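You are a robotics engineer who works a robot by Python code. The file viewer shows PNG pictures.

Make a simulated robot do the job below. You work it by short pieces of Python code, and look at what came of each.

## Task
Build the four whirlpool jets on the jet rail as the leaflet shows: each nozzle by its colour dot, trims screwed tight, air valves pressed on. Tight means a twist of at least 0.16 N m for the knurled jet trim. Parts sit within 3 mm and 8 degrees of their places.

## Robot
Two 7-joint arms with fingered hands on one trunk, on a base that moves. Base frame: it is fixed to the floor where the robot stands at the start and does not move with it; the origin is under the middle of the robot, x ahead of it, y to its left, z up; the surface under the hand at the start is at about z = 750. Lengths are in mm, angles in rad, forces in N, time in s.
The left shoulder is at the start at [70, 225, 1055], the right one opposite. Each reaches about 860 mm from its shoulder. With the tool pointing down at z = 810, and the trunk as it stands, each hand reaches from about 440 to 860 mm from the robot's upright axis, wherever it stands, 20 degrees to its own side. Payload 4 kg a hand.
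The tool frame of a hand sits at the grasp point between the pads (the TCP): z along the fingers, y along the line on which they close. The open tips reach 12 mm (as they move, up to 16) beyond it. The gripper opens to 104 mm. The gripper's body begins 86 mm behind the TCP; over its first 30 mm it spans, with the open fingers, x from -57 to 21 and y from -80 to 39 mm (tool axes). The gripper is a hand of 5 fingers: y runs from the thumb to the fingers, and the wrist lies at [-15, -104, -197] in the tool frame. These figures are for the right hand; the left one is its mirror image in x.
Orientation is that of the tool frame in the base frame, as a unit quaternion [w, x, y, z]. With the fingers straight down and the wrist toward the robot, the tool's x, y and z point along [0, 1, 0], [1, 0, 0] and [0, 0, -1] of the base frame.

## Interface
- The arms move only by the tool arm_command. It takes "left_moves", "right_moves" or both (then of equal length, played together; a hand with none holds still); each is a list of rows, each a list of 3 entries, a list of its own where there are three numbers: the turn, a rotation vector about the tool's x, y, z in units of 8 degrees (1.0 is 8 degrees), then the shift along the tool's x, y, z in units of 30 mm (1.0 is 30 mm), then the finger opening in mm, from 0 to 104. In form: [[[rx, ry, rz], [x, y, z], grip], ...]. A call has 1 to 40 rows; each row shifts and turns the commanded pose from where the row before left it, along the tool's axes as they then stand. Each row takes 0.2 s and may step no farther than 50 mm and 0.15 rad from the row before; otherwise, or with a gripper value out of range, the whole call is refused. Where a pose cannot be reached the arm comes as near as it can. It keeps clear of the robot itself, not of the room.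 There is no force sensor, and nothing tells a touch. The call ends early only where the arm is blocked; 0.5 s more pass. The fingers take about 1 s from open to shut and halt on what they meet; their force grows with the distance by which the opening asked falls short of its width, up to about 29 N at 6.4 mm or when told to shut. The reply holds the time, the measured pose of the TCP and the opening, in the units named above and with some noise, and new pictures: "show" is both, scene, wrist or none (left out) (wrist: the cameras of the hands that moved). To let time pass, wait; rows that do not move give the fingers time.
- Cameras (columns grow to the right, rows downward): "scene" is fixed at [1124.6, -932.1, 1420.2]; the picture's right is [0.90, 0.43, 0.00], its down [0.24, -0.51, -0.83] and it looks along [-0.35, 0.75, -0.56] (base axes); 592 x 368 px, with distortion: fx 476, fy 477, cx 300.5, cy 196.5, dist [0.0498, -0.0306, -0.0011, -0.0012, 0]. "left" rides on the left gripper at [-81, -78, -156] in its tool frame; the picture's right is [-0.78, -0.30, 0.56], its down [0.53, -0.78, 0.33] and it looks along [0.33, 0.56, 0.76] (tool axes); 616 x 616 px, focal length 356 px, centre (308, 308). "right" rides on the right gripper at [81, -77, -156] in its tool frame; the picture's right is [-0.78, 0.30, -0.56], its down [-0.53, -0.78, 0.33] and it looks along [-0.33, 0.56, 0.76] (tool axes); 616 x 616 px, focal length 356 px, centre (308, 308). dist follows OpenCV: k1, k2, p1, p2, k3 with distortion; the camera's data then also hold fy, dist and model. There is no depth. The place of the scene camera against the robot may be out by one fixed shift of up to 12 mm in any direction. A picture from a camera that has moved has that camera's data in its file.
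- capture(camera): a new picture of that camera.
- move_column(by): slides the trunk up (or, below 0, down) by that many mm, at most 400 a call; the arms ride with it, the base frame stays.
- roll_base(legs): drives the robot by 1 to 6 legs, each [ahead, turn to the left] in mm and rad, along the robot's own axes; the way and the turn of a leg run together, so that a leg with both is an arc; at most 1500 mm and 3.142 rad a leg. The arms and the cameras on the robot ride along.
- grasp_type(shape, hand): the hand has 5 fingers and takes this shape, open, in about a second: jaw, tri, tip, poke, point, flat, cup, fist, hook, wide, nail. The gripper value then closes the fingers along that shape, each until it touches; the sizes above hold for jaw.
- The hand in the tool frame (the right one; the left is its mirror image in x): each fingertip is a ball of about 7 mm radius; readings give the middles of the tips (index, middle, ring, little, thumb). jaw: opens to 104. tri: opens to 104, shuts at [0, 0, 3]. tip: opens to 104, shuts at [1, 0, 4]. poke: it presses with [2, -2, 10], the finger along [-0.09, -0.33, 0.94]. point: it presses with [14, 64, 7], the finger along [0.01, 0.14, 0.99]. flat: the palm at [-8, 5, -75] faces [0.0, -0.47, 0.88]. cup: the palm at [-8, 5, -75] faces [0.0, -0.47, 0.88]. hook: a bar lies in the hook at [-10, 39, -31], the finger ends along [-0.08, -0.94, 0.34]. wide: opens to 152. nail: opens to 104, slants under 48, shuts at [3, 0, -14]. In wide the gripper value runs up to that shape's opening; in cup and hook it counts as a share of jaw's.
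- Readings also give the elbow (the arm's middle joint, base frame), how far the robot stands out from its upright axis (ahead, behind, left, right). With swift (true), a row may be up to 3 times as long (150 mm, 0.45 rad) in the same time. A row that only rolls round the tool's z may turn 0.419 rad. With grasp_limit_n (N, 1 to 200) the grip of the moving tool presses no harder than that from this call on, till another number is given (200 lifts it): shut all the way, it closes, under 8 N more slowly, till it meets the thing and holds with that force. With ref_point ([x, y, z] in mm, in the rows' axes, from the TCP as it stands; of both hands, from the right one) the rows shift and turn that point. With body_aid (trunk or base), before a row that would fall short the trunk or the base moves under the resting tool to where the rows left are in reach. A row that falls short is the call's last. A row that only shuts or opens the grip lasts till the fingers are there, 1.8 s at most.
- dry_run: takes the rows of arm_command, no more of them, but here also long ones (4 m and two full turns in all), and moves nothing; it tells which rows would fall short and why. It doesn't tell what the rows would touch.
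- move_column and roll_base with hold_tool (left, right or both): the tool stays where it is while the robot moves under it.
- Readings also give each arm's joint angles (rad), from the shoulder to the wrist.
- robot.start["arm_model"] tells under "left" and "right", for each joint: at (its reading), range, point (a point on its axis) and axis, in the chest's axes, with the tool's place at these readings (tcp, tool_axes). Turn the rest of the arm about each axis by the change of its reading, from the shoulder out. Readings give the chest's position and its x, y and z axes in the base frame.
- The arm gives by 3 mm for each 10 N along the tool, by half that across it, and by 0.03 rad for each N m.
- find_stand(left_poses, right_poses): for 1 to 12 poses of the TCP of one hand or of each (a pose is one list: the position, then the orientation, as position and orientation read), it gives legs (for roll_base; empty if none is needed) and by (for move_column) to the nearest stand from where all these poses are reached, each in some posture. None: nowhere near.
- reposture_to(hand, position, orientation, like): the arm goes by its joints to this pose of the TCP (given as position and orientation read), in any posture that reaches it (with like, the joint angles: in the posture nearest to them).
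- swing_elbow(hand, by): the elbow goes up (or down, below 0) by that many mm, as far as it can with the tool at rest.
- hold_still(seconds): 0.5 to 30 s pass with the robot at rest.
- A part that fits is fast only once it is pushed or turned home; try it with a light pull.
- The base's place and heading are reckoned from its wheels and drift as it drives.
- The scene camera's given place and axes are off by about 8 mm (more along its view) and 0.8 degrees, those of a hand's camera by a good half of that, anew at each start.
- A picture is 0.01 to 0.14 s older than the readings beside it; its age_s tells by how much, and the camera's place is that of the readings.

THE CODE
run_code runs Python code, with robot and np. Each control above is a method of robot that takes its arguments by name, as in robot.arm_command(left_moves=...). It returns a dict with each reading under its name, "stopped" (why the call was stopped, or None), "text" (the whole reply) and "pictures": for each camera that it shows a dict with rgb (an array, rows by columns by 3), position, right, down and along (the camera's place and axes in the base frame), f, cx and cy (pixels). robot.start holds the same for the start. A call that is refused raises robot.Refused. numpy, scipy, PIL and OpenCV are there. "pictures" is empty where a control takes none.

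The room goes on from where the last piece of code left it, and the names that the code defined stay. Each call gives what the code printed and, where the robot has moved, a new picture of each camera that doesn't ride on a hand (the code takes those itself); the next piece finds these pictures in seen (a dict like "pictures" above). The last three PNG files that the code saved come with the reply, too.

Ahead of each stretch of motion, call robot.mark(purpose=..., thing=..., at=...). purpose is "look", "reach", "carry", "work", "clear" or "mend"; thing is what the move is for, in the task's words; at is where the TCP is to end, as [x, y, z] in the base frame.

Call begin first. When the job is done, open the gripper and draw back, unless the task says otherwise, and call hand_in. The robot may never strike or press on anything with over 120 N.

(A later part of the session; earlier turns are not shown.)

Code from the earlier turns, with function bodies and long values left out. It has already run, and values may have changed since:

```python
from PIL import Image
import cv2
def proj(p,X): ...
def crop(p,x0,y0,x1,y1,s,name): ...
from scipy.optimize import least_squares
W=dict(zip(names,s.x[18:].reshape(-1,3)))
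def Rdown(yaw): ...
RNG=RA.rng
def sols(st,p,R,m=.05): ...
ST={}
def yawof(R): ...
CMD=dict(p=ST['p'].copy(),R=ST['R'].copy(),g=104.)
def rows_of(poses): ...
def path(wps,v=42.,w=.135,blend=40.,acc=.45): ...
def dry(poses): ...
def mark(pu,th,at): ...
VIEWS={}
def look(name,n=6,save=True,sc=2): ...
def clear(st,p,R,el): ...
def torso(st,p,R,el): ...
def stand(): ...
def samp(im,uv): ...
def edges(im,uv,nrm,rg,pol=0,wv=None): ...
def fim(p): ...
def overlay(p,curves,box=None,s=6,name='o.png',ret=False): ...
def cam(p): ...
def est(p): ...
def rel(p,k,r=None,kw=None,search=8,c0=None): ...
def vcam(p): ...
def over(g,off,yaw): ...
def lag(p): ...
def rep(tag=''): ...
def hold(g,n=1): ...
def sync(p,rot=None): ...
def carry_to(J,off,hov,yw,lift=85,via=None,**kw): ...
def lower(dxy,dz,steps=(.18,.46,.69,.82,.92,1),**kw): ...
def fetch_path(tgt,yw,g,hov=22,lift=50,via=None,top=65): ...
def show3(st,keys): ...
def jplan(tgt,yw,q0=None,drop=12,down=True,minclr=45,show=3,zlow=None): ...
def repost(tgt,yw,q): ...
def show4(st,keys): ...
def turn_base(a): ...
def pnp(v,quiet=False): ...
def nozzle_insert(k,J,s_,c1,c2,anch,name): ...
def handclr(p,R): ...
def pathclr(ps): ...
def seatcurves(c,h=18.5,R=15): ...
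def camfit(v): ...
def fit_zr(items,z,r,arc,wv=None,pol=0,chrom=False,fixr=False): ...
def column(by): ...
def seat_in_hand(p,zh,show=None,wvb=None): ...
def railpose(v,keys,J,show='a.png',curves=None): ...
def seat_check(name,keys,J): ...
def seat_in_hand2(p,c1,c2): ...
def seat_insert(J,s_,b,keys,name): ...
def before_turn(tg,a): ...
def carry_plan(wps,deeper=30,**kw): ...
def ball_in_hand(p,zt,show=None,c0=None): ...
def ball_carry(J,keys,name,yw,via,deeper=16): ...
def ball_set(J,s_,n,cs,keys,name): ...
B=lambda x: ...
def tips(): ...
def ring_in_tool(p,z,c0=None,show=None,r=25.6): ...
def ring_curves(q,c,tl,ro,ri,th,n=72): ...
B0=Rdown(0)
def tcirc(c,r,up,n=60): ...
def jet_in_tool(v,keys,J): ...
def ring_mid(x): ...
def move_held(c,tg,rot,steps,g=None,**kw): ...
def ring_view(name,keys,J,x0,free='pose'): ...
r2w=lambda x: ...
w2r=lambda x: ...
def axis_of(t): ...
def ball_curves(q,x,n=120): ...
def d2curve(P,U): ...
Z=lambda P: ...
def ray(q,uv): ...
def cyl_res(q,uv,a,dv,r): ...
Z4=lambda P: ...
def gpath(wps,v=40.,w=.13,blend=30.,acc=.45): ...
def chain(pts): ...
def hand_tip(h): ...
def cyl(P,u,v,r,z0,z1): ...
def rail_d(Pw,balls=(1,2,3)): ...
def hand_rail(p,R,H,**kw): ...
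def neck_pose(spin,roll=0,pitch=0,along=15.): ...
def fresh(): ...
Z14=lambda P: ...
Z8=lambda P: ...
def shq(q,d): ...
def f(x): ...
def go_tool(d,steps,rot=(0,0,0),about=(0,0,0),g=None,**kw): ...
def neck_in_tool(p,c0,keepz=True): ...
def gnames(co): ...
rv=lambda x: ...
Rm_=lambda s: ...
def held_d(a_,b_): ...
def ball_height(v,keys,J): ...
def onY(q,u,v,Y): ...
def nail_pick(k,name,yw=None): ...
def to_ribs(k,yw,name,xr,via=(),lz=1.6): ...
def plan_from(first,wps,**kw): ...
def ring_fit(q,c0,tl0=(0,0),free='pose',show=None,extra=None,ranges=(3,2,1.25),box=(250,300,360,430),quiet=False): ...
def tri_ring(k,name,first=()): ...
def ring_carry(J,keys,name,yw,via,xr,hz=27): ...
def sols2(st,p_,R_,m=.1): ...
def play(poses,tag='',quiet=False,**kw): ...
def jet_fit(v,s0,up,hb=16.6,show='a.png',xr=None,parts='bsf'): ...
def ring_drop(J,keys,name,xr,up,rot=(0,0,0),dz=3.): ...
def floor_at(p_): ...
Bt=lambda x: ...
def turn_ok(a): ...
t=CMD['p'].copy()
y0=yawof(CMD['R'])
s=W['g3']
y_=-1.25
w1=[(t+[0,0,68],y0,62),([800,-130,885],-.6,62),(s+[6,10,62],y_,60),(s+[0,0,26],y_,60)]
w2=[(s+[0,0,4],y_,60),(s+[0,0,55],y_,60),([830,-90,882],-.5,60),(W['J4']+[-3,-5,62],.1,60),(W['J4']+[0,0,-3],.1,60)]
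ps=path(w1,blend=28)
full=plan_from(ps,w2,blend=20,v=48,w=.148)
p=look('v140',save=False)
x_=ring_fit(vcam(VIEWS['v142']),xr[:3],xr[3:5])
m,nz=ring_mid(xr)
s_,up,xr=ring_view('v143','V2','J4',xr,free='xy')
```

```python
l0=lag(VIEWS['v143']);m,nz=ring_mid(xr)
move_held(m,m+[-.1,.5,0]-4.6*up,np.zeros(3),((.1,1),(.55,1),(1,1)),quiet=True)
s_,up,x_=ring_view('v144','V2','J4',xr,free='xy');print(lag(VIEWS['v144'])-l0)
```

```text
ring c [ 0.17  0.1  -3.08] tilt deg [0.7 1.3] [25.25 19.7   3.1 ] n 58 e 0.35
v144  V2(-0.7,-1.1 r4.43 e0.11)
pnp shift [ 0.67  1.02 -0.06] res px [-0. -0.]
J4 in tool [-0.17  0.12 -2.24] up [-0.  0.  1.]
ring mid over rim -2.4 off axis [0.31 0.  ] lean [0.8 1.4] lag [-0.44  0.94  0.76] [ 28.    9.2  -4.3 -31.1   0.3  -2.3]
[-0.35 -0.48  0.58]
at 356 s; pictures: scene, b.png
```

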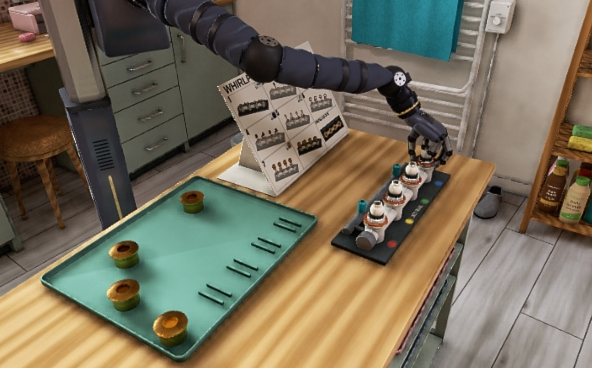

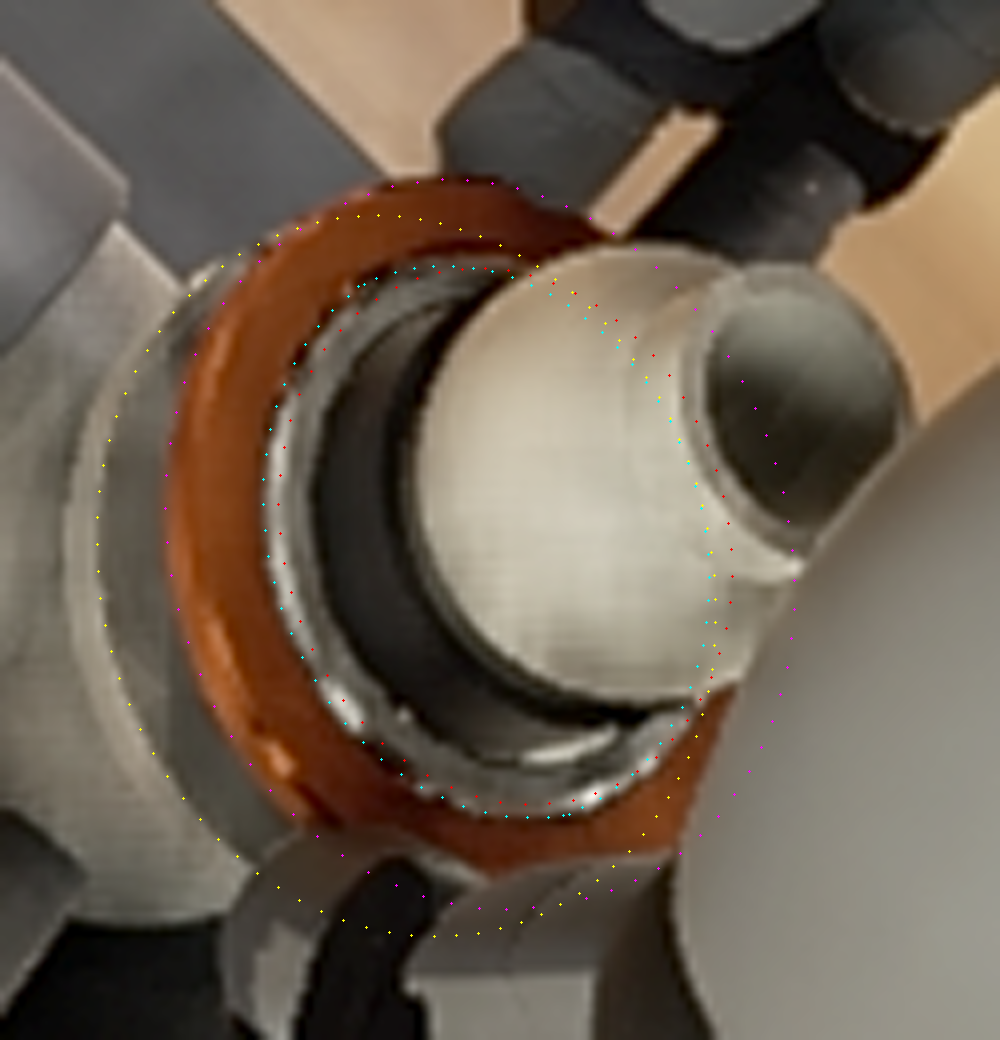

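```python
p=ring_drop('J4','V2','v145',xr,up,dz=2.2)
ims=[]
for v,box in (('v79',[60,90,210,230]),('v84',[430,190,520,280]),('v107',[150,380,330,560])):
    im=VIEWS[v]['rgb'][box[1]:box[3],box[0]:box[2]];ims.append(cv2.resize(np.clip(255*(im/255.)**.7,0,255).astype(np.uint8),None,fx=700/im.shape[0],fy=700/im.shape[0],interpolation=cv2.INTER_CUBIC)[:700])
Image.fromarray(np.hstack(ims[:2])).save('a.png')
```

```text
v145  V2(-0.4,-0.3 r4.43 e0.10)
pnp shift [ 0.42  0.33 -0.02] res px [-0. -0.]
J4 in tool [-0.84  1.35 -0.53] up [-0.  0.  1.]
ring c [-0.06  1.08 -9.43] tilt deg [-0.1 -0. ] [25.25 19.7   3.1 ] n 73 e 0.25
off axis if on the flange [ 0.78 -0.25] [ -7.4 -25.5  55.8]
at 358 s; pictures: scene, b.png, a.png
```

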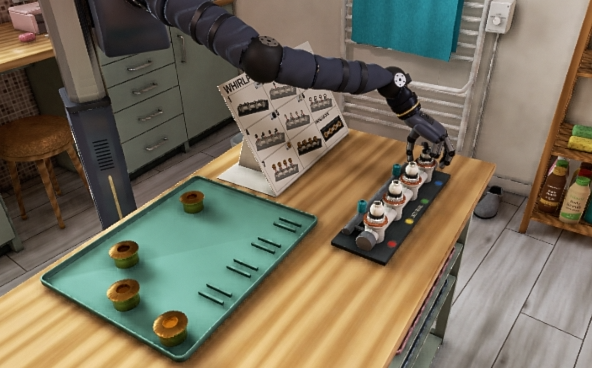

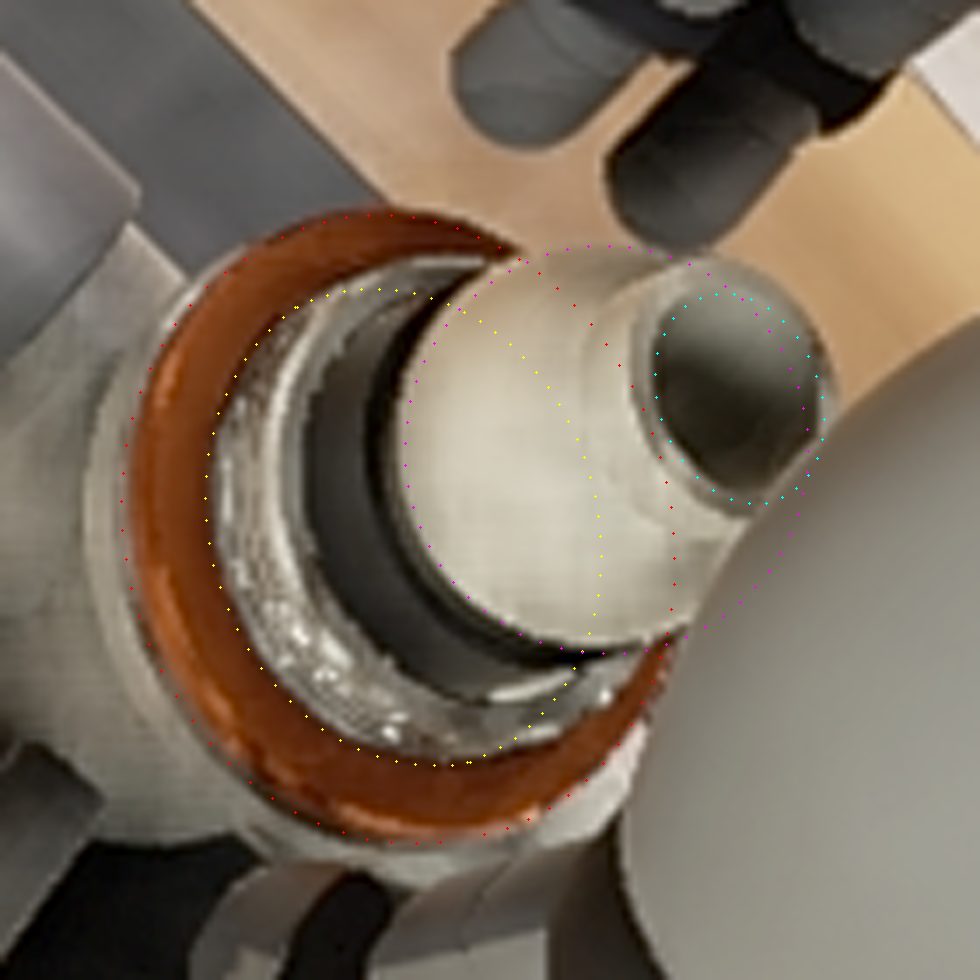

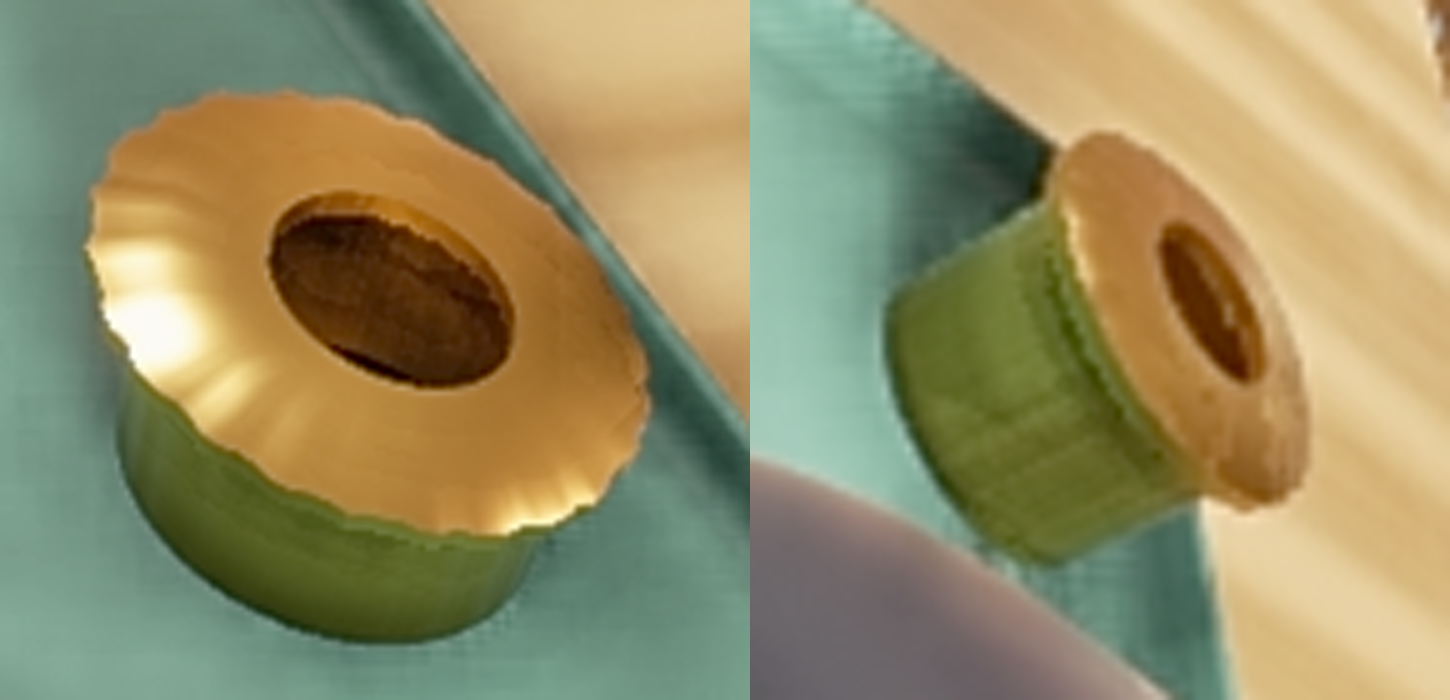

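```python
W['t3'][:2]=[549.5,-501.5];W['t4'][:2]=[680,-531]
st=stand();YS=np.arange(-130,131,10)
def reachrow(s_t,P_,m=.08):
    o=''
    for yw_ in np.radians(YS):
        Qs,Es=sols(s_t,P_,Rdown(yw_),m);ok=[clear(s_t,P_,Rdown(yw_),e_)>40 and torso(s_t,P_,Rdown(yw_),e_)>10 and q_[5]<-.15 for q_,e_ in zip(Qs[::4],Es[::4])];o+='%4d'%(4*sum(ok))
    return o
print(' '*16,''.join('%4d'%a_ for a_ in YS))
for k_,z in (('J4',846),('J3',846),('J2',846),('J1',846),('t4',788),('t3',788),('t2',788),('t1',788)):
    for h_,cz in ((.96,1214),(.96,1160),(.5,1214)) if k_[0]=='J' else ((.96,1214),(.75,1214),(.5,1214)):
        print('%s %.2f %4d    '%(k_,h_,cz),reachrow((st[0],st[1],h_,cz),np.r_[W[k_][:2],z]))
```

```text
-130-120-110-100 -90 -80 -70 -60 -50 -40 -30 -20 -10   0  10  20  30  40  50  60  70  80  90 100 110 120 130
J4 0.96 1214        0   0   0   0   0   0   0   0  88  64  56  60  56  56  56  60  60  64  76  96   0   0   0   0   0   0   0
J4 0.96 1160        0   0   0   0   0   0   0  56  44  40  40  44  44  44  44  44  44  48  48  52  56   0   0   0   0   0   0
J4 0.50 1214        0   0   0   0   0   0   0   0   0   0   0   0   0   0   0   0   0   0   0   0   0   0   0   0   0   0   0
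J3 0.96 1214        0   0   0   0   0   0  72  60  56  56  52  56  56  56  60  60  64  64  64  72 104   0   0   0   0   0   0
J3 0.96 1160        0   0   0   0   0  52  44  40  36  36  56  64  68  68  68  68  76  72  64  52  56  60   0   0   0   0   0
J3 0.50 1214        0   0   0   0   0   0   0   0   0   0   0  68  68  68  68  76  80 112   0   0   0   0   0   0   0   0   0
J2 0.96 1214        0   0   0   0  88  68  56  56  52  52  68  80  84  80  84  84  88  80  72  76  96   0   0   0   0   0   0
J2 0.96 1160        0   0   0  56  44  40  36  56  68  72  80  72  80  88  88  96  96  88  80  76  60  64   0   0   0   0   0
J2 0.50 1214        0   0   0   0   0   0   0   0  68  64  64  64  68  68  72  72  80  84 108   0   0   0   0   0   0   0   0
J1 0.96 1214        0   0   0  92  68  60  56  72  84  84  80  92 112 124 132 140 144 108  88  92 100   0   0   0   0   0   0
J1 0.96 1160        0   0  56  48  44  64  72  80  92  96 112 112 120 112 124 132 128 128 124  96  68   0   0   0   0   0   0
J1 0.50 1214        0   0   0   0   0   0  76  72  64  72  72  72  76  80  80  84  88  96 108   0   0   0   0   0   0   0   0
t4 0.96 1214      152 120 100  84  64  60  56  52  56  68  76  88 116 172   0   0   0   0   0   0   0   0   0   0   0   0   0
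t4 0.75 1214      128 124 136 148 152 144 136 144 148 148 128 112 100 120 128 160   0   0   0   0   0   0   0   0   0   0   0
t4 0.50 1214      112 112 108 108 112 112 124 144 148 156 160 156 152 144 128 120 108   0   0   0   0   0   0   0   0   0   0
t3 0.96 1214       56  52  48  48  52  48  48  40  44  52  52  56  60  68  92  96 100 108 156   0   0   0   0   0   0   0   0
t3 0.75 1214      132 128 124 104 112 108 108 112 100  88  80  72  64  56  52  56  64  76  92 116 124 164   0   0   0   0   0
t3 0.50 1214      116 128 148 132 132 132 132 128 128 132 144 144 144 148 144 148 144 136 120 104  88  80  60  52  44  36  36
t2 0.96 1214       52  64  68  56  48  36  32  28  20  28  28  36  36  48  52  56  52  32  20  16  16  12  32  32  24  20  16
t2 0.75 1214       52 100 104 104 100  72  56  60  52  44  48  48  56  48  40  36  28  24  20  20  20  20  24  32  36  48  60
t2 0.50 1214       44  56  88  88  84  88  92  96  88 100 104 100 108  88  68  68  60  52  48  48  48  44  68  76  80  84  84
t1 0.96 1214        0   0   0   0   0   0   0   0   0   0   4   4   0   4   4   0   8  16  20  24  32  36  44  48  64  68  68
t1 0.75 1214        0   0   0   0   0   0   0   0   0   0   8  16  20  28  32  28  32  40  48  60  76  76  76  80  80  80  84
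t1 0.50 1214        0   0   0   0   0   0   0   0   0   0  44  28  28  28  32  36  48  52  56  64  68  72  60  60  52  52  56
at 358 s; pictures: none, as the robot has not moved
```

```python
q=cam(VIEWS['v79']);Z5=lambda P:(np.array(P,float)+.5)/5+[60,90]
base=Z5([(118,450),(135,505),(180,563),(250,610),(320,637),(390,644),(450,628),(505,592)])
hole=Z5([(267,258),(282,215),(340,191),(410,203),(475,245),(512,300),(510,350),(480,378),(430,388),(360,373),(300,330)])
edge=Z5([(84,250),(92,188),(112,152),(160,116),(222,92),(295,90),(345,98),(415,120),(490,160),(555,207),(600,260),(637,325),(651,400),(643,455),(602,503),(560,524),(485,535),(415,524),(330,505),(270,475),(185,415),(122,350),(100,305)])
def f(x): return np.concatenate([d2curve(base,proj(q,tcirc(np.r_[x[:2],753.3],x[2],[0,0,1],200))),d2curve(hole,proj(q,tcirc(np.r_[x[:2],x[3]],x[4],[0,0,1],200))),d2curve(edge,proj(q,tcirc(np.r_[x[:2],x[5]],x[6],[0,0,1],200)))])
s=least_squares(f,[549.5,-501.5,23.5,788,12.4,785,29.5]);print(s.x,np.sqrt((s.fun**2).mean()));xt=s.x
q2=cam(VIEWS['v84']);c4=W['t4'][:2]
im1=overlay(q,[tcirc(np.r_[xt[:2],753.3],xt[2],[0,0,1]),tcirc(np.r_[xt[:2],xt[3]],xt[4],[0,0,1]),tcirc(np.r_[xt[:2],xt[5]],xt[6],[0,0,1],90)],box=[60,90,210,230],s=5,ret=True)
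im2=overlay(q2,[tcirc(np.r_[c4,753.3],xt[2],[0,0,1]),tcirc(np.r_[c4,xt[3]],xt[4],[0,0,1]),tcirc(np.r_[c4,xt[5]],xt[6],[0,0,1],90)],box=[440,200,510,270],s=10,ret=True)
Image.fromarray(np.hstack([im1,im2])).save('a.png')
crop(VIEWS['v79'],20,290,190,440,7,'b.png')
```

```text
[ 548.48 -499.71   23.19  789.02   12.71  785.83   28.89] 0.593755930573744
at 358 s; pictures: a.png, b.png
```

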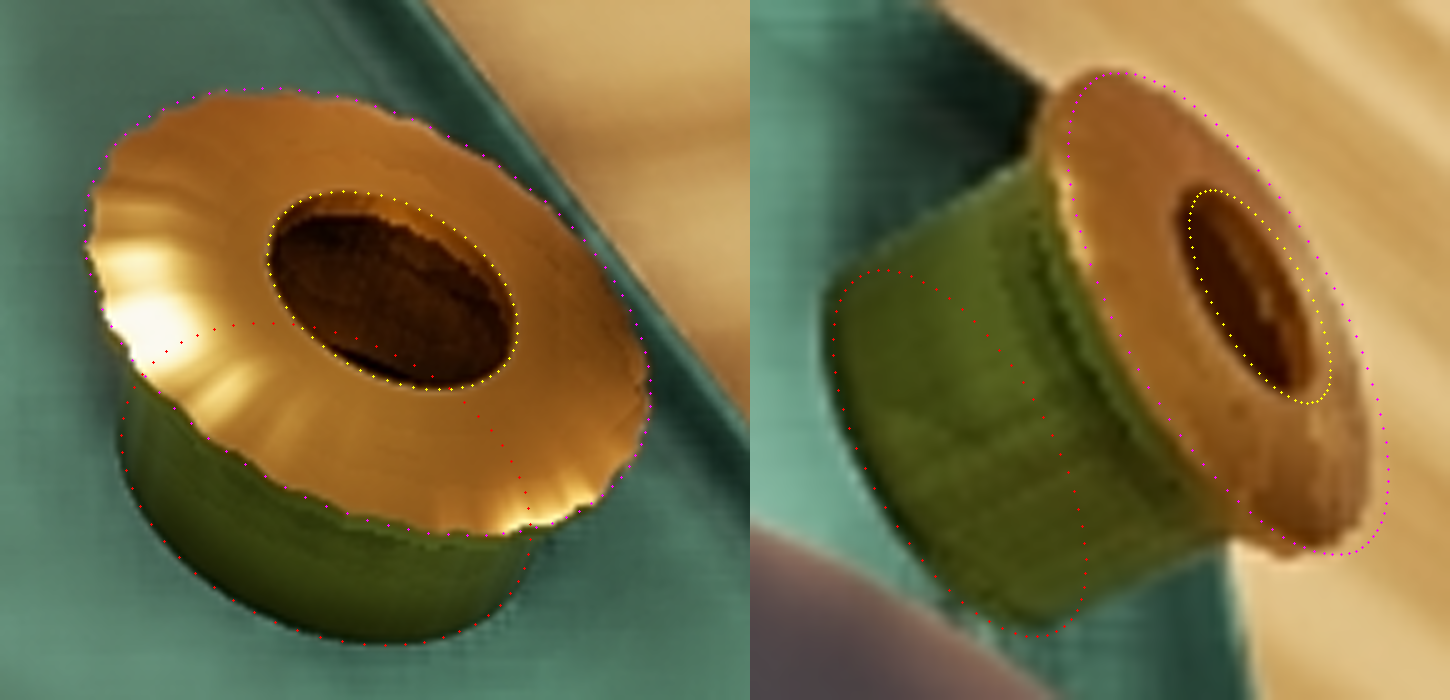

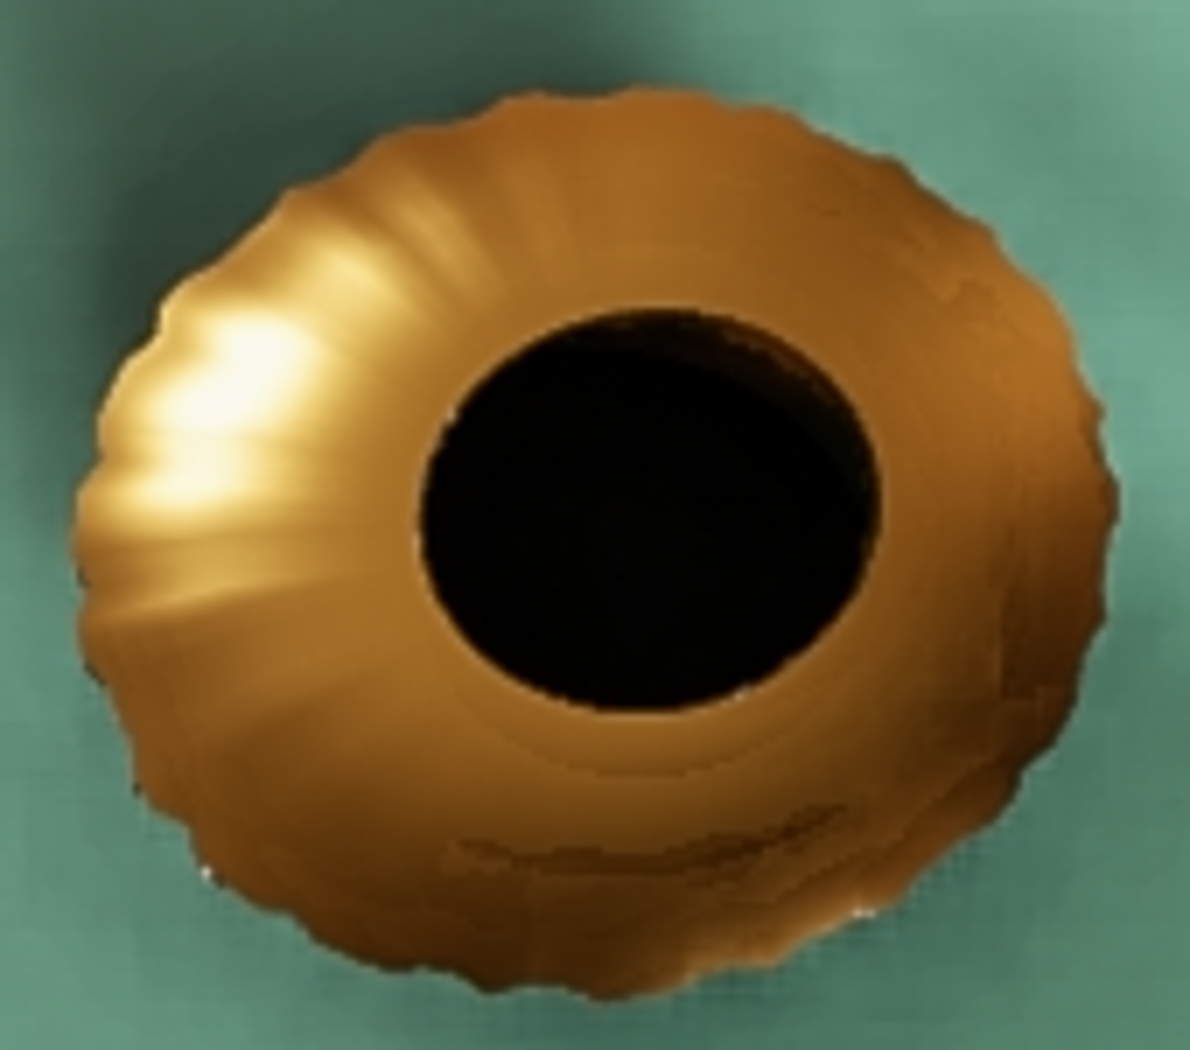

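```python
for k_ in ('t1','t2','t3','t4'): W[k_][2]=788.8
W['t3'][:2]=[548.5,-499.7];W['t4'][:2]=[678.5,-530.5]
sync(p)
t=CMD['p'].copy();y0=yawof(CMD['R']);s=W['t4'];y_=-.65
w1=[(t+[0,0,68],y0,62),([830,-150,890],-.25,70),(s+[6,14,62],y_,70),(s+[0,0,26],y_,70)]
w2=[(s+[0,0,0],y_,70),(s+[0,0,70],y_,70),([830,-120,905],.1,70),(W['J4']+[-3,-5,85],.9,70),(W['J4']+[0,0,24],.9,70)]
ps=path(w1,blend=28);full=plan_from(ps,w2,blend=20,v=49,w=.148);print(len(ps),len(full),pathclr(ps),robot.dry_run(right_moves=rows_of(ps+full[len(ps)+1::2]+full[-1:]))['text'][:350])
assert dry(ps+[(s,Rdown(y_),70)]).startswith('every row') and pathclr(ps)>25
mark('reach','knurled jet trim',s)
play(ps);p=look('v146');print(rel(p,'t4'),lag(p))
```

```text
21 40 197.052109984265 every row is in reach
right fingertips at the last pose, as now bent (base frame): [[979.0, 183.0, 840.0], [993.0, 172.0, 840.0], [977.0, 127.0, 900.0], [985.0, 120.0, 906.0], [938.0, 118.0, 841.0]]
 t=364.5 p [ 677.7 -530.5  815.5] err [-0.8  0.   0.7] [-0.1 -0.3 -0. ] yaw -37 g 70.2 elbow [ 375. -348. 1201.] q [ 1.56  2.41 -2.35  1.11  1.63 -0.26  0.48] clr 201 cz 1214 
(array([ 679.54, -529.37,  788.8 ]), array([ 681.07, -529.6 ,  787.48]), np.float64(11.707504666599323), np.float64(0.3078705820772042)) [-1.52  0.23  1.32]
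at 364 s; pictures: scene, w.png
```

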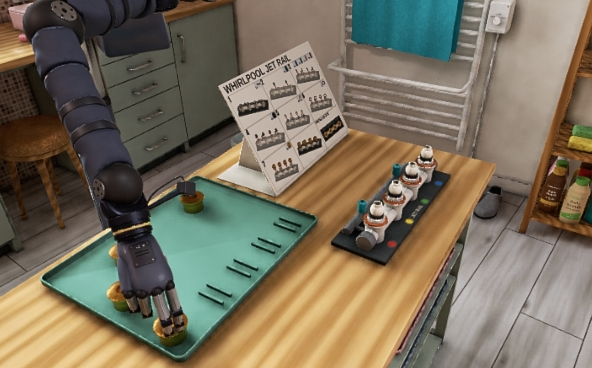

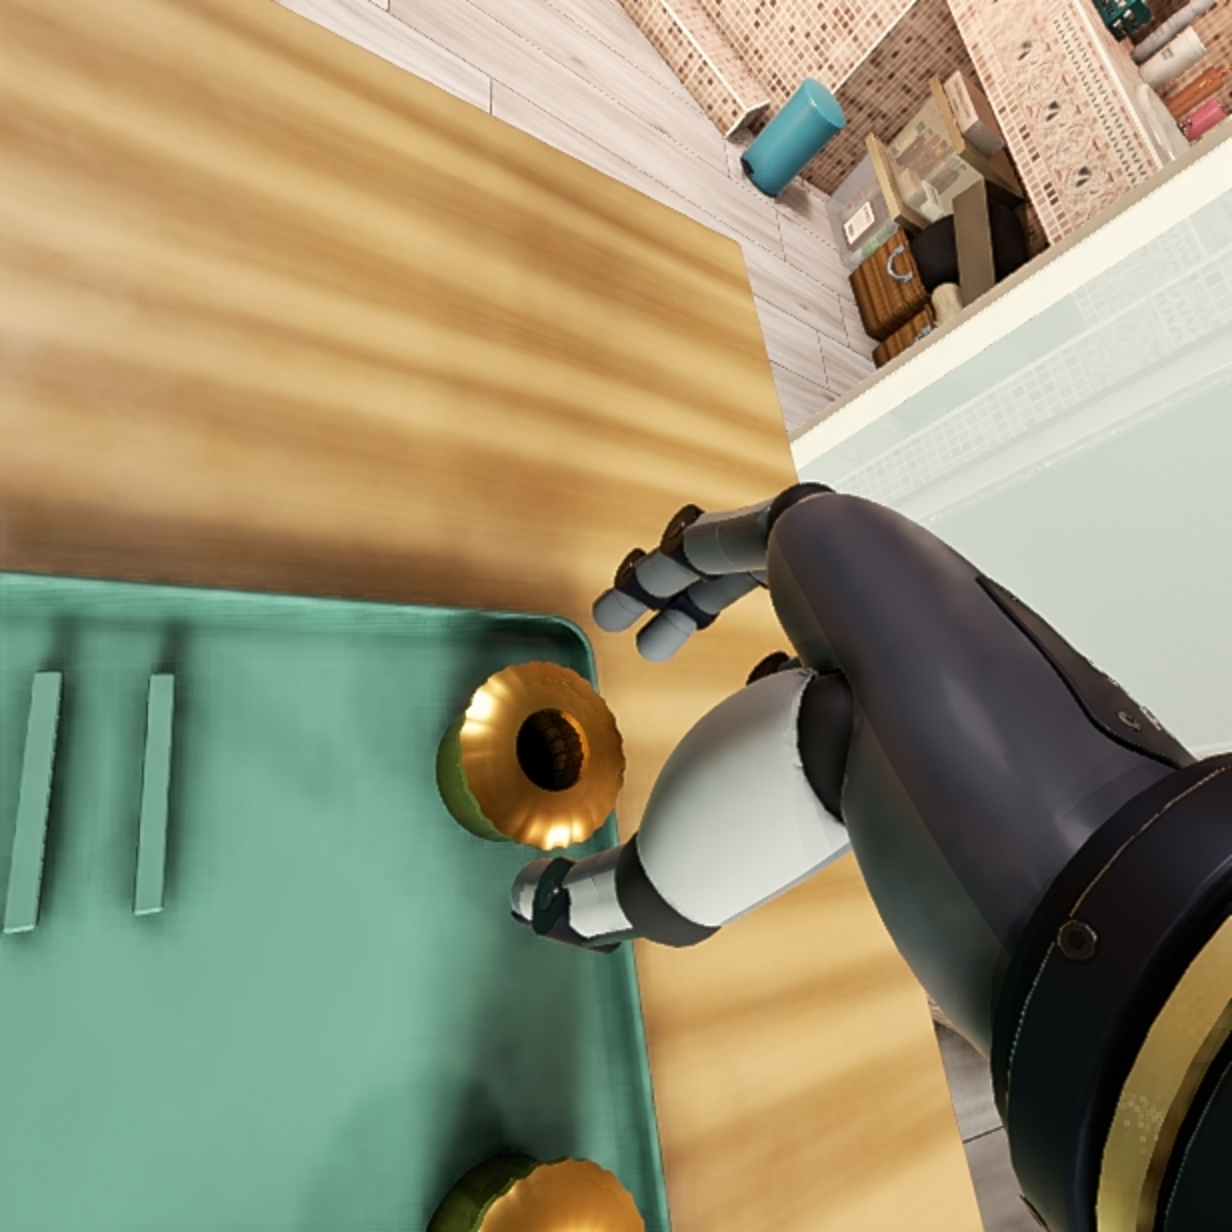

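```python
TG=dict(rh=12.5,re=28.8,ze=3.1,rb=23.2,H=35.5)
def trim_curves(x,n=96):
    a=axis_of(x[3:5]);c=np.array(x[:3]);return [tcirc(c,TG['rh'],a,n),tcirc(c-TG['ze']*a,TG['re'],a,n),tcirc(c-TG['H']*a,TG['rb'],a,n)]
def trim_fit(q,c0,tl0=(0,0),free='xy',show=None,extra=None,ranges=(4,2.5,1.5),box=(215,305,375,450),use=(0,1,2),quiet=False):
    im=fim(q);x=np.r_[c0,tl0].astype(float);idx={'pose':[0,1,2,3,4],'xy':[0,1],'xyz':[0,1,2],'tilt':[0,1,3,4]}[free]
    cur=lambda x:[proj(q,C) for C in trim_curves(x)]
    for rg in ranges:
        U=cur(x);N=[];E=[];Wt=[]
        for k,u in enumerate(U):
            t=np.roll(u,-1,0)-np.roll(u,1,0);nr=np.c_[t[:,1],-t[:,0]];nr/=np.linalg.norm(nr,axis=1)[:,None];nr*=np.sign(((u-u.mean(0))*nr).sum(1))[:,None]
            d,g=edges(im,u,nr,rg,1 if k==0 else 0);e=u+d[:,None]*nr;a=samp(im,e-2*nr);b=samp(im,e+2*nr)
            brass=lambda z:(z[:,0]-z[:,2])/(z.sum(1)+.03*(255 if im.max()>2 else 1))
            if k==0: ok=(nr[:,0]<.35)&(brass(b)>.15)
            elif k==1: ok=(brass(a)>.12)&(np.abs(d)<rg-.1)
            else:
                out=np.array([cv2.pointPolygonTest(U[1].astype(np.float32),tuple(map(float,w)),True)<-2.5 for w in u]);ok=out&(nr[:,0]<0)&(np.abs(d)<rg-.1)
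            ok&=g>.25*np.percentile(g,70)
            N.append(nr);E.append(e);Wt.append(ok*(k in use)*(.6 if k==1 else 1.))
        N,E,Wt=np.vstack(N),np.vstack(E),np.concatenate(Wt)
        def f(y):
            z=x.copy();z[idx]=y;return ((np.vstack(cur(z))-E)*N).sum(1)*Wt
        s=least_squares(f,x[idx],loss='cauchy',f_scale=.35);x[idx]=s.x
    if not quiet: print('trim top',x[:3].round(2),'tilt deg',np.degrees(x[3:5]).round(1),'n',[(Wt[i*96:i*96+96]>0).sum().item() for i in range(3)],'e %.2f'%np.median(np.abs(s.fun[Wt>0])))
    if show:
        g=dict(q);g['rgb']=np.clip(255*(q['rgb']/255.)**.7,0,255).astype(np.uint8);overlay(g,trim_curves(x,60)+(extra or []),box=list(box),s=7,name=show)
    return x
def in_tool(p,X):
    t_,R_=est(p);return (R_@B0.T).T@(np.array(X)-t_)
c0=in_tool(p,W['t4']);xt=trim_fit(vcam(p),c0,show='a.png',box=(205,315,335,440));trim_fit(vcam(p),xt[:3],free='pose');print(c0)
```

```text
trim top [  2.08   1.71 -27.33] tilt deg [0. 0.] n [56, 78, 34] e 0.26
trim top [  2.     1.76 -26.98] tilt deg [0.6 0.7] n [56, 79, 35] e 0.14
[  1.21   0.72 -27.33]
at 364 s; pictures: a.png
```

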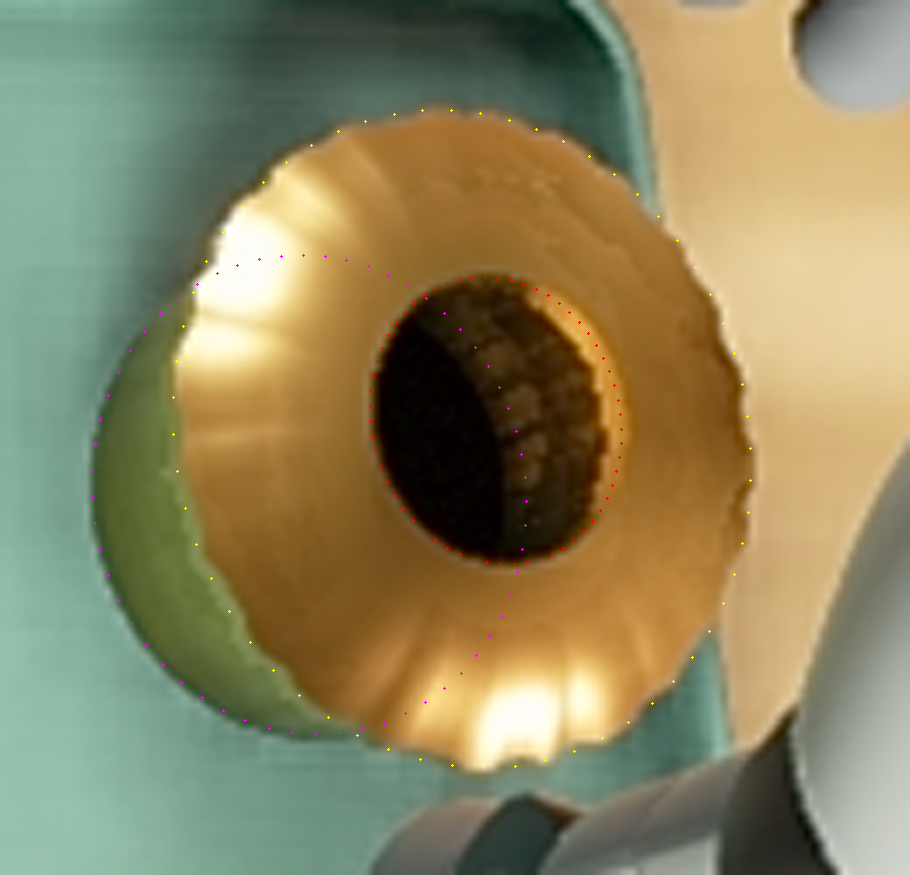

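```python
def trim_pick(k,name):
    p=VIEWS[list(VIEWS)[-1]];x=trim_fit(vcam(p),in_tool(p,W[k]),ranges=(6,4,2.5,1.5));l0=lag(p)
    d=x[:3]-[.6,0,.5];assert np.linalg.norm(d[:2])<6
    go_tool(d,((.12,.6),(.4,1),(.72,1),(.92,1),(1,1)),quiet=True)
    p=look(name+'a',save=False);z=in_tool(p,W[k])[2];x=trim_fit(vcam(p),[.6,0,z]);print('lag change',lag(p)-l0)
    if np.linalg.norm(x[:2]-[.6,0])>2.5 or not -1.3<z<2.6: crop(p,220,270,400,490,5,'a.png');raise RuntimeError('off')
    play(hold(0,2),grasp_limit_n=12,quiet=True);print(tips()[[0,1,4]].ravel(),ST['g'])
    p2=look(name+'b',save=False);x=trim_fit(vcam(p2),x[:3],free='tilt',show='a.png');return x
xt=trim_pick('t4','v147');rep()
```

```text
trim top [  2.08   1.71 -27.33] tilt deg [0. 0.] n [56, 78, 34] e 0.26
trim top [-0.77 -1.02  2.05] tilt deg [0. 0.] n [55, 51, 35] e 0.20
lag change [ 1.22  0.5  -1.53]
[ 29.9   8.9  -4.1  30.5  -9.6  -4.6 -34.4  -1.   -3. ] 48.9
trim top [-0.68 -1.61  2.05] tilt deg [-0.2 -0. ] n [56, 46, 30] e 0.14
 t=367.4 p [ 680.6 -529.6  786.9] err [-0.1  0.4 -0.1] [-0.2 -0.2 -0. ] yaw -37 g 48.9 elbow [ 386. -343. 1176.] q [ 1.66  2.39 -2.42  1.04  1.61 -0.24  0.46] clr 195 cz 1214
at 367 s; pictures: scene, a.png
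```

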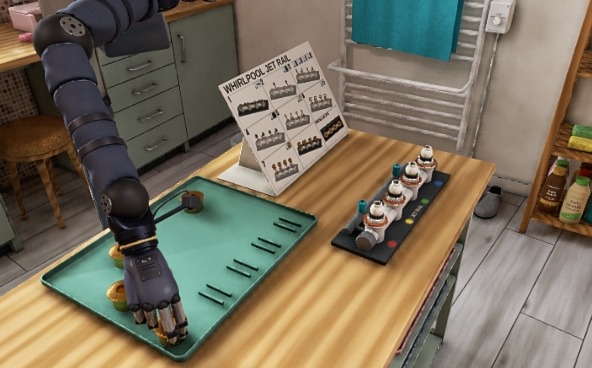

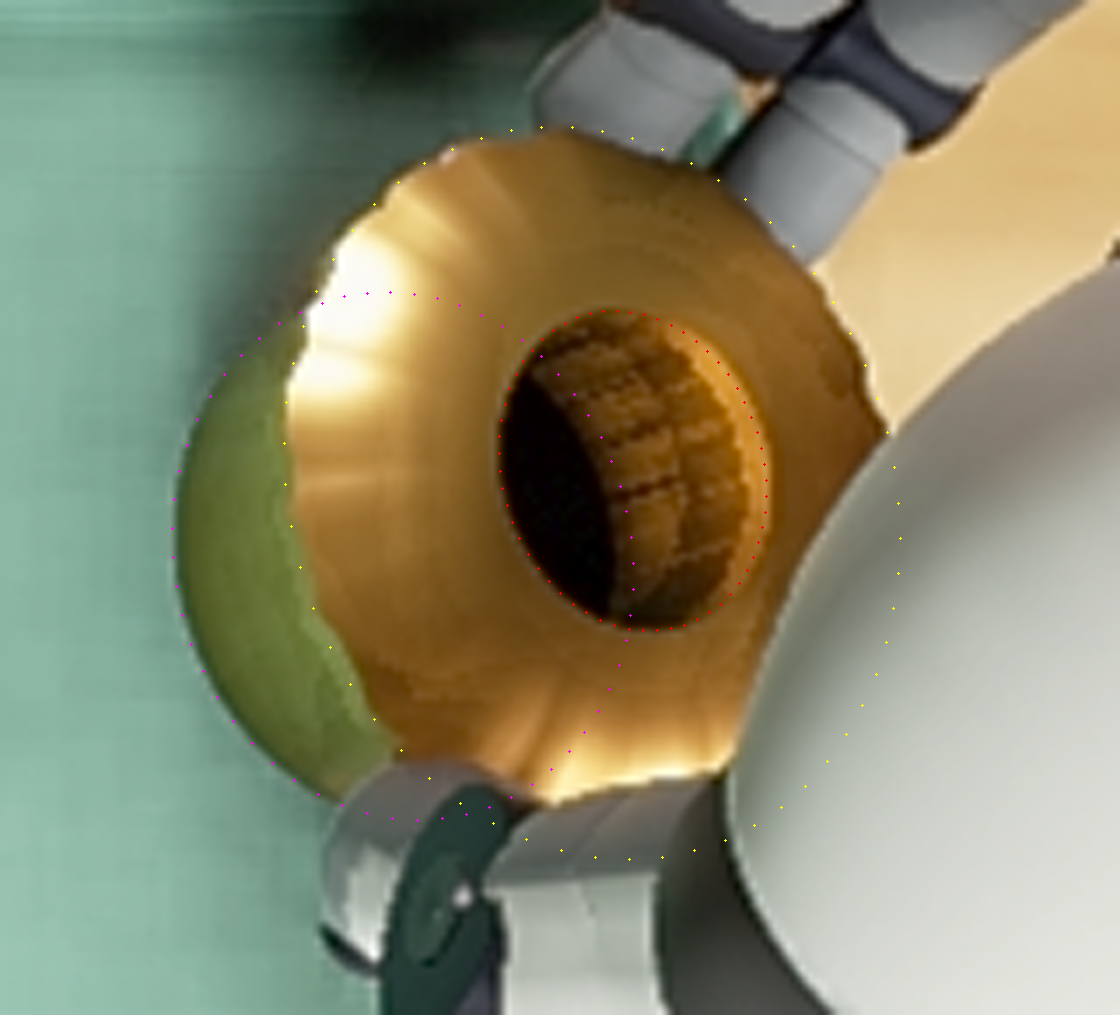

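```python
def track(ps,show=True):
    st=stand();q_=np.array(ST['r']['right_joint angles']);o=[]
    for a_,b_,c_ in ps:
        Qs,Es=sols2(st,a_,b_,0.)
        if not len(Qs): o.append('none');continue
        i=np.linalg.norm(Qs-q_,axis=1).argmin();q_=Qs[i];o.append('%.1f/%.0f/%.2f'%(q_[5],clear(st,a_,b_,Es[i]),np.minimum(q_-RNG[:,0],RNG[:,1]-q_).min()))
    if show: print(' '.join(o),q_.round(2))
def trim_plan(J,yw,via,x,hz=36):
    t=CMD['p'].copy();y0=yawof(CMD['R']);bot=x[:3]-TG['H']*axis_of(x[3:5]);tg=over(W[J],bot,yw);d=(np.array(via[-1][0])-tg)[:2];d/=np.linalg.norm(d)
    return carry_plan([(t+[0,0,70],y0,0)]+via+[(tg+np.r_[8*d,56],yw,0),(tg+[0,0,42],yw,0),(tg+[0,0,hz],yw,0)],deeper=hz+10,blend=30,v=38,w=.12,acc=.35)
ps=trim_plan('J4',.9,[([830,-150,905],-.25,0)],xt,hz=27);print(len(ps),pathclr(ps));track(ps)
```

```text
25 204.95871780279862
-0.3/198/0.17 -0.3/202/0.15 -0.3/206/0.14 -0.3/207/0.13 -0.4/207/0.12 -0.5/207/0.13 -0.5/206/0.15 -0.6/205/0.18 -0.6/203/0.22 -0.7/201/0.27 -0.8/198/0.33 -0.8/195/0.39 -0.8/191/0.47 -0.8/187/0.54 -0.8/182/0.60 -0.8/177/0.66 -0.7/171/0.73 -0.7/165/0.72 -0.6/159/0.69 -0.6/153/0.48 -0.6/150/0.52 -0.6/147/0.50 -0.6/141/0.60 -0.6/134/0.67 -0.6/130/0.65 [ 1.41  1.18 -1.87  0.81  2.21 -0.62 -0.58]
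at 367 s; pictures: scene
```

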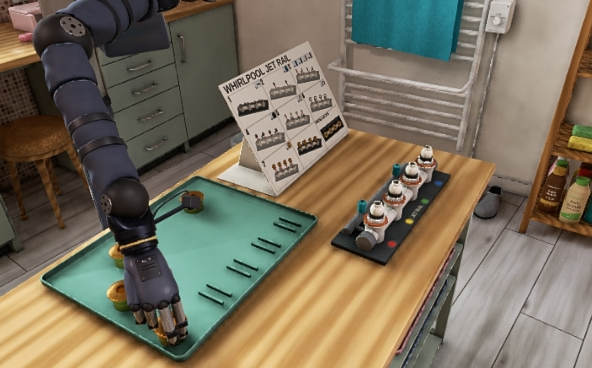

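```python
def trim_view(name,keys,J,x0,free='tilt',show='b.png'):
    p=look(name,save=False);q=vcam(p);x=trim_fit(q,x0[:3],x0[3:5],free=free);s_,up=jet_in_tool(name,keys,J);a=axis_of(x[3:5]);b=x[:3]-TG['H']*a;d=b-s_;h=d@up
    print('mouth over rim %.2f'%h,'off axis',(d-h*up)[:2].round(2),'lean',np.degrees(np.cross(up,a))[:2].round(1),'lag',lag(p),tips()[[0,1,4]].ravel())
    if show:
        q['rgb']=np.clip(255*(p['rgb']/255.)**.7,0,255).astype(np.uint8)
        overlay(q,[np.vstack(trim_curves(x,60)),tcirc(s_-9*up,25.25,up,90),tcirc(s_,19,up),tcirc(s_+32.6*up,9.4,up,36)],box=[200,305,370,450],s=7,name=show)
    return s_,up,x
mark('carry','knurled jet trim',W['J4']+[0,0,34])
play(ps);s_,up,xt=trim_view('v148','V2','J4',xt);x_=trim_fit(vcam(VIEWS['v148']),xt[:3],xt[3:5],free='pose')
```

```text
t=372.9 p [959.4 151.3 880.1] err [-2.   2.2 -1.2] [-0.1 -0.2 -0.1] yaw 51 g 47.7 elbow [ 647.  -81. 1173.] q [ 1.25  1.19 -1.59  0.82  2.02 -0.66 -0.52] clr 124 cz 1217 
trim top [-1.03 -2.52  2.05] tilt deg [ 0.1 -0.6] n [28, 53, 30] e 0.26
v148  V2(-0.3,0.8 r4.48 e0.09)
pnp shift [ 0.28 -0.72  0.01] res px [0. 0.]
J4 in tool [ -0.89  -2.96 -59.71] up [ 0.   -0.01  1.  ]
mouth over rim 26.25 off axis [0.19 0.62] lean [-0.2 -0.6] lag [-1.38  1.85 -0.77] [ 28.7   9.3  -3.7  29.9  -9.8  -3.6 -34.4   0.   -3.5]
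trim top [-0.74 -2.74  1.46] tilt deg [ 0.1 -0.5] n [27, 53, 32] e 0.25
at 373 s; pictures: scene, b.png
```

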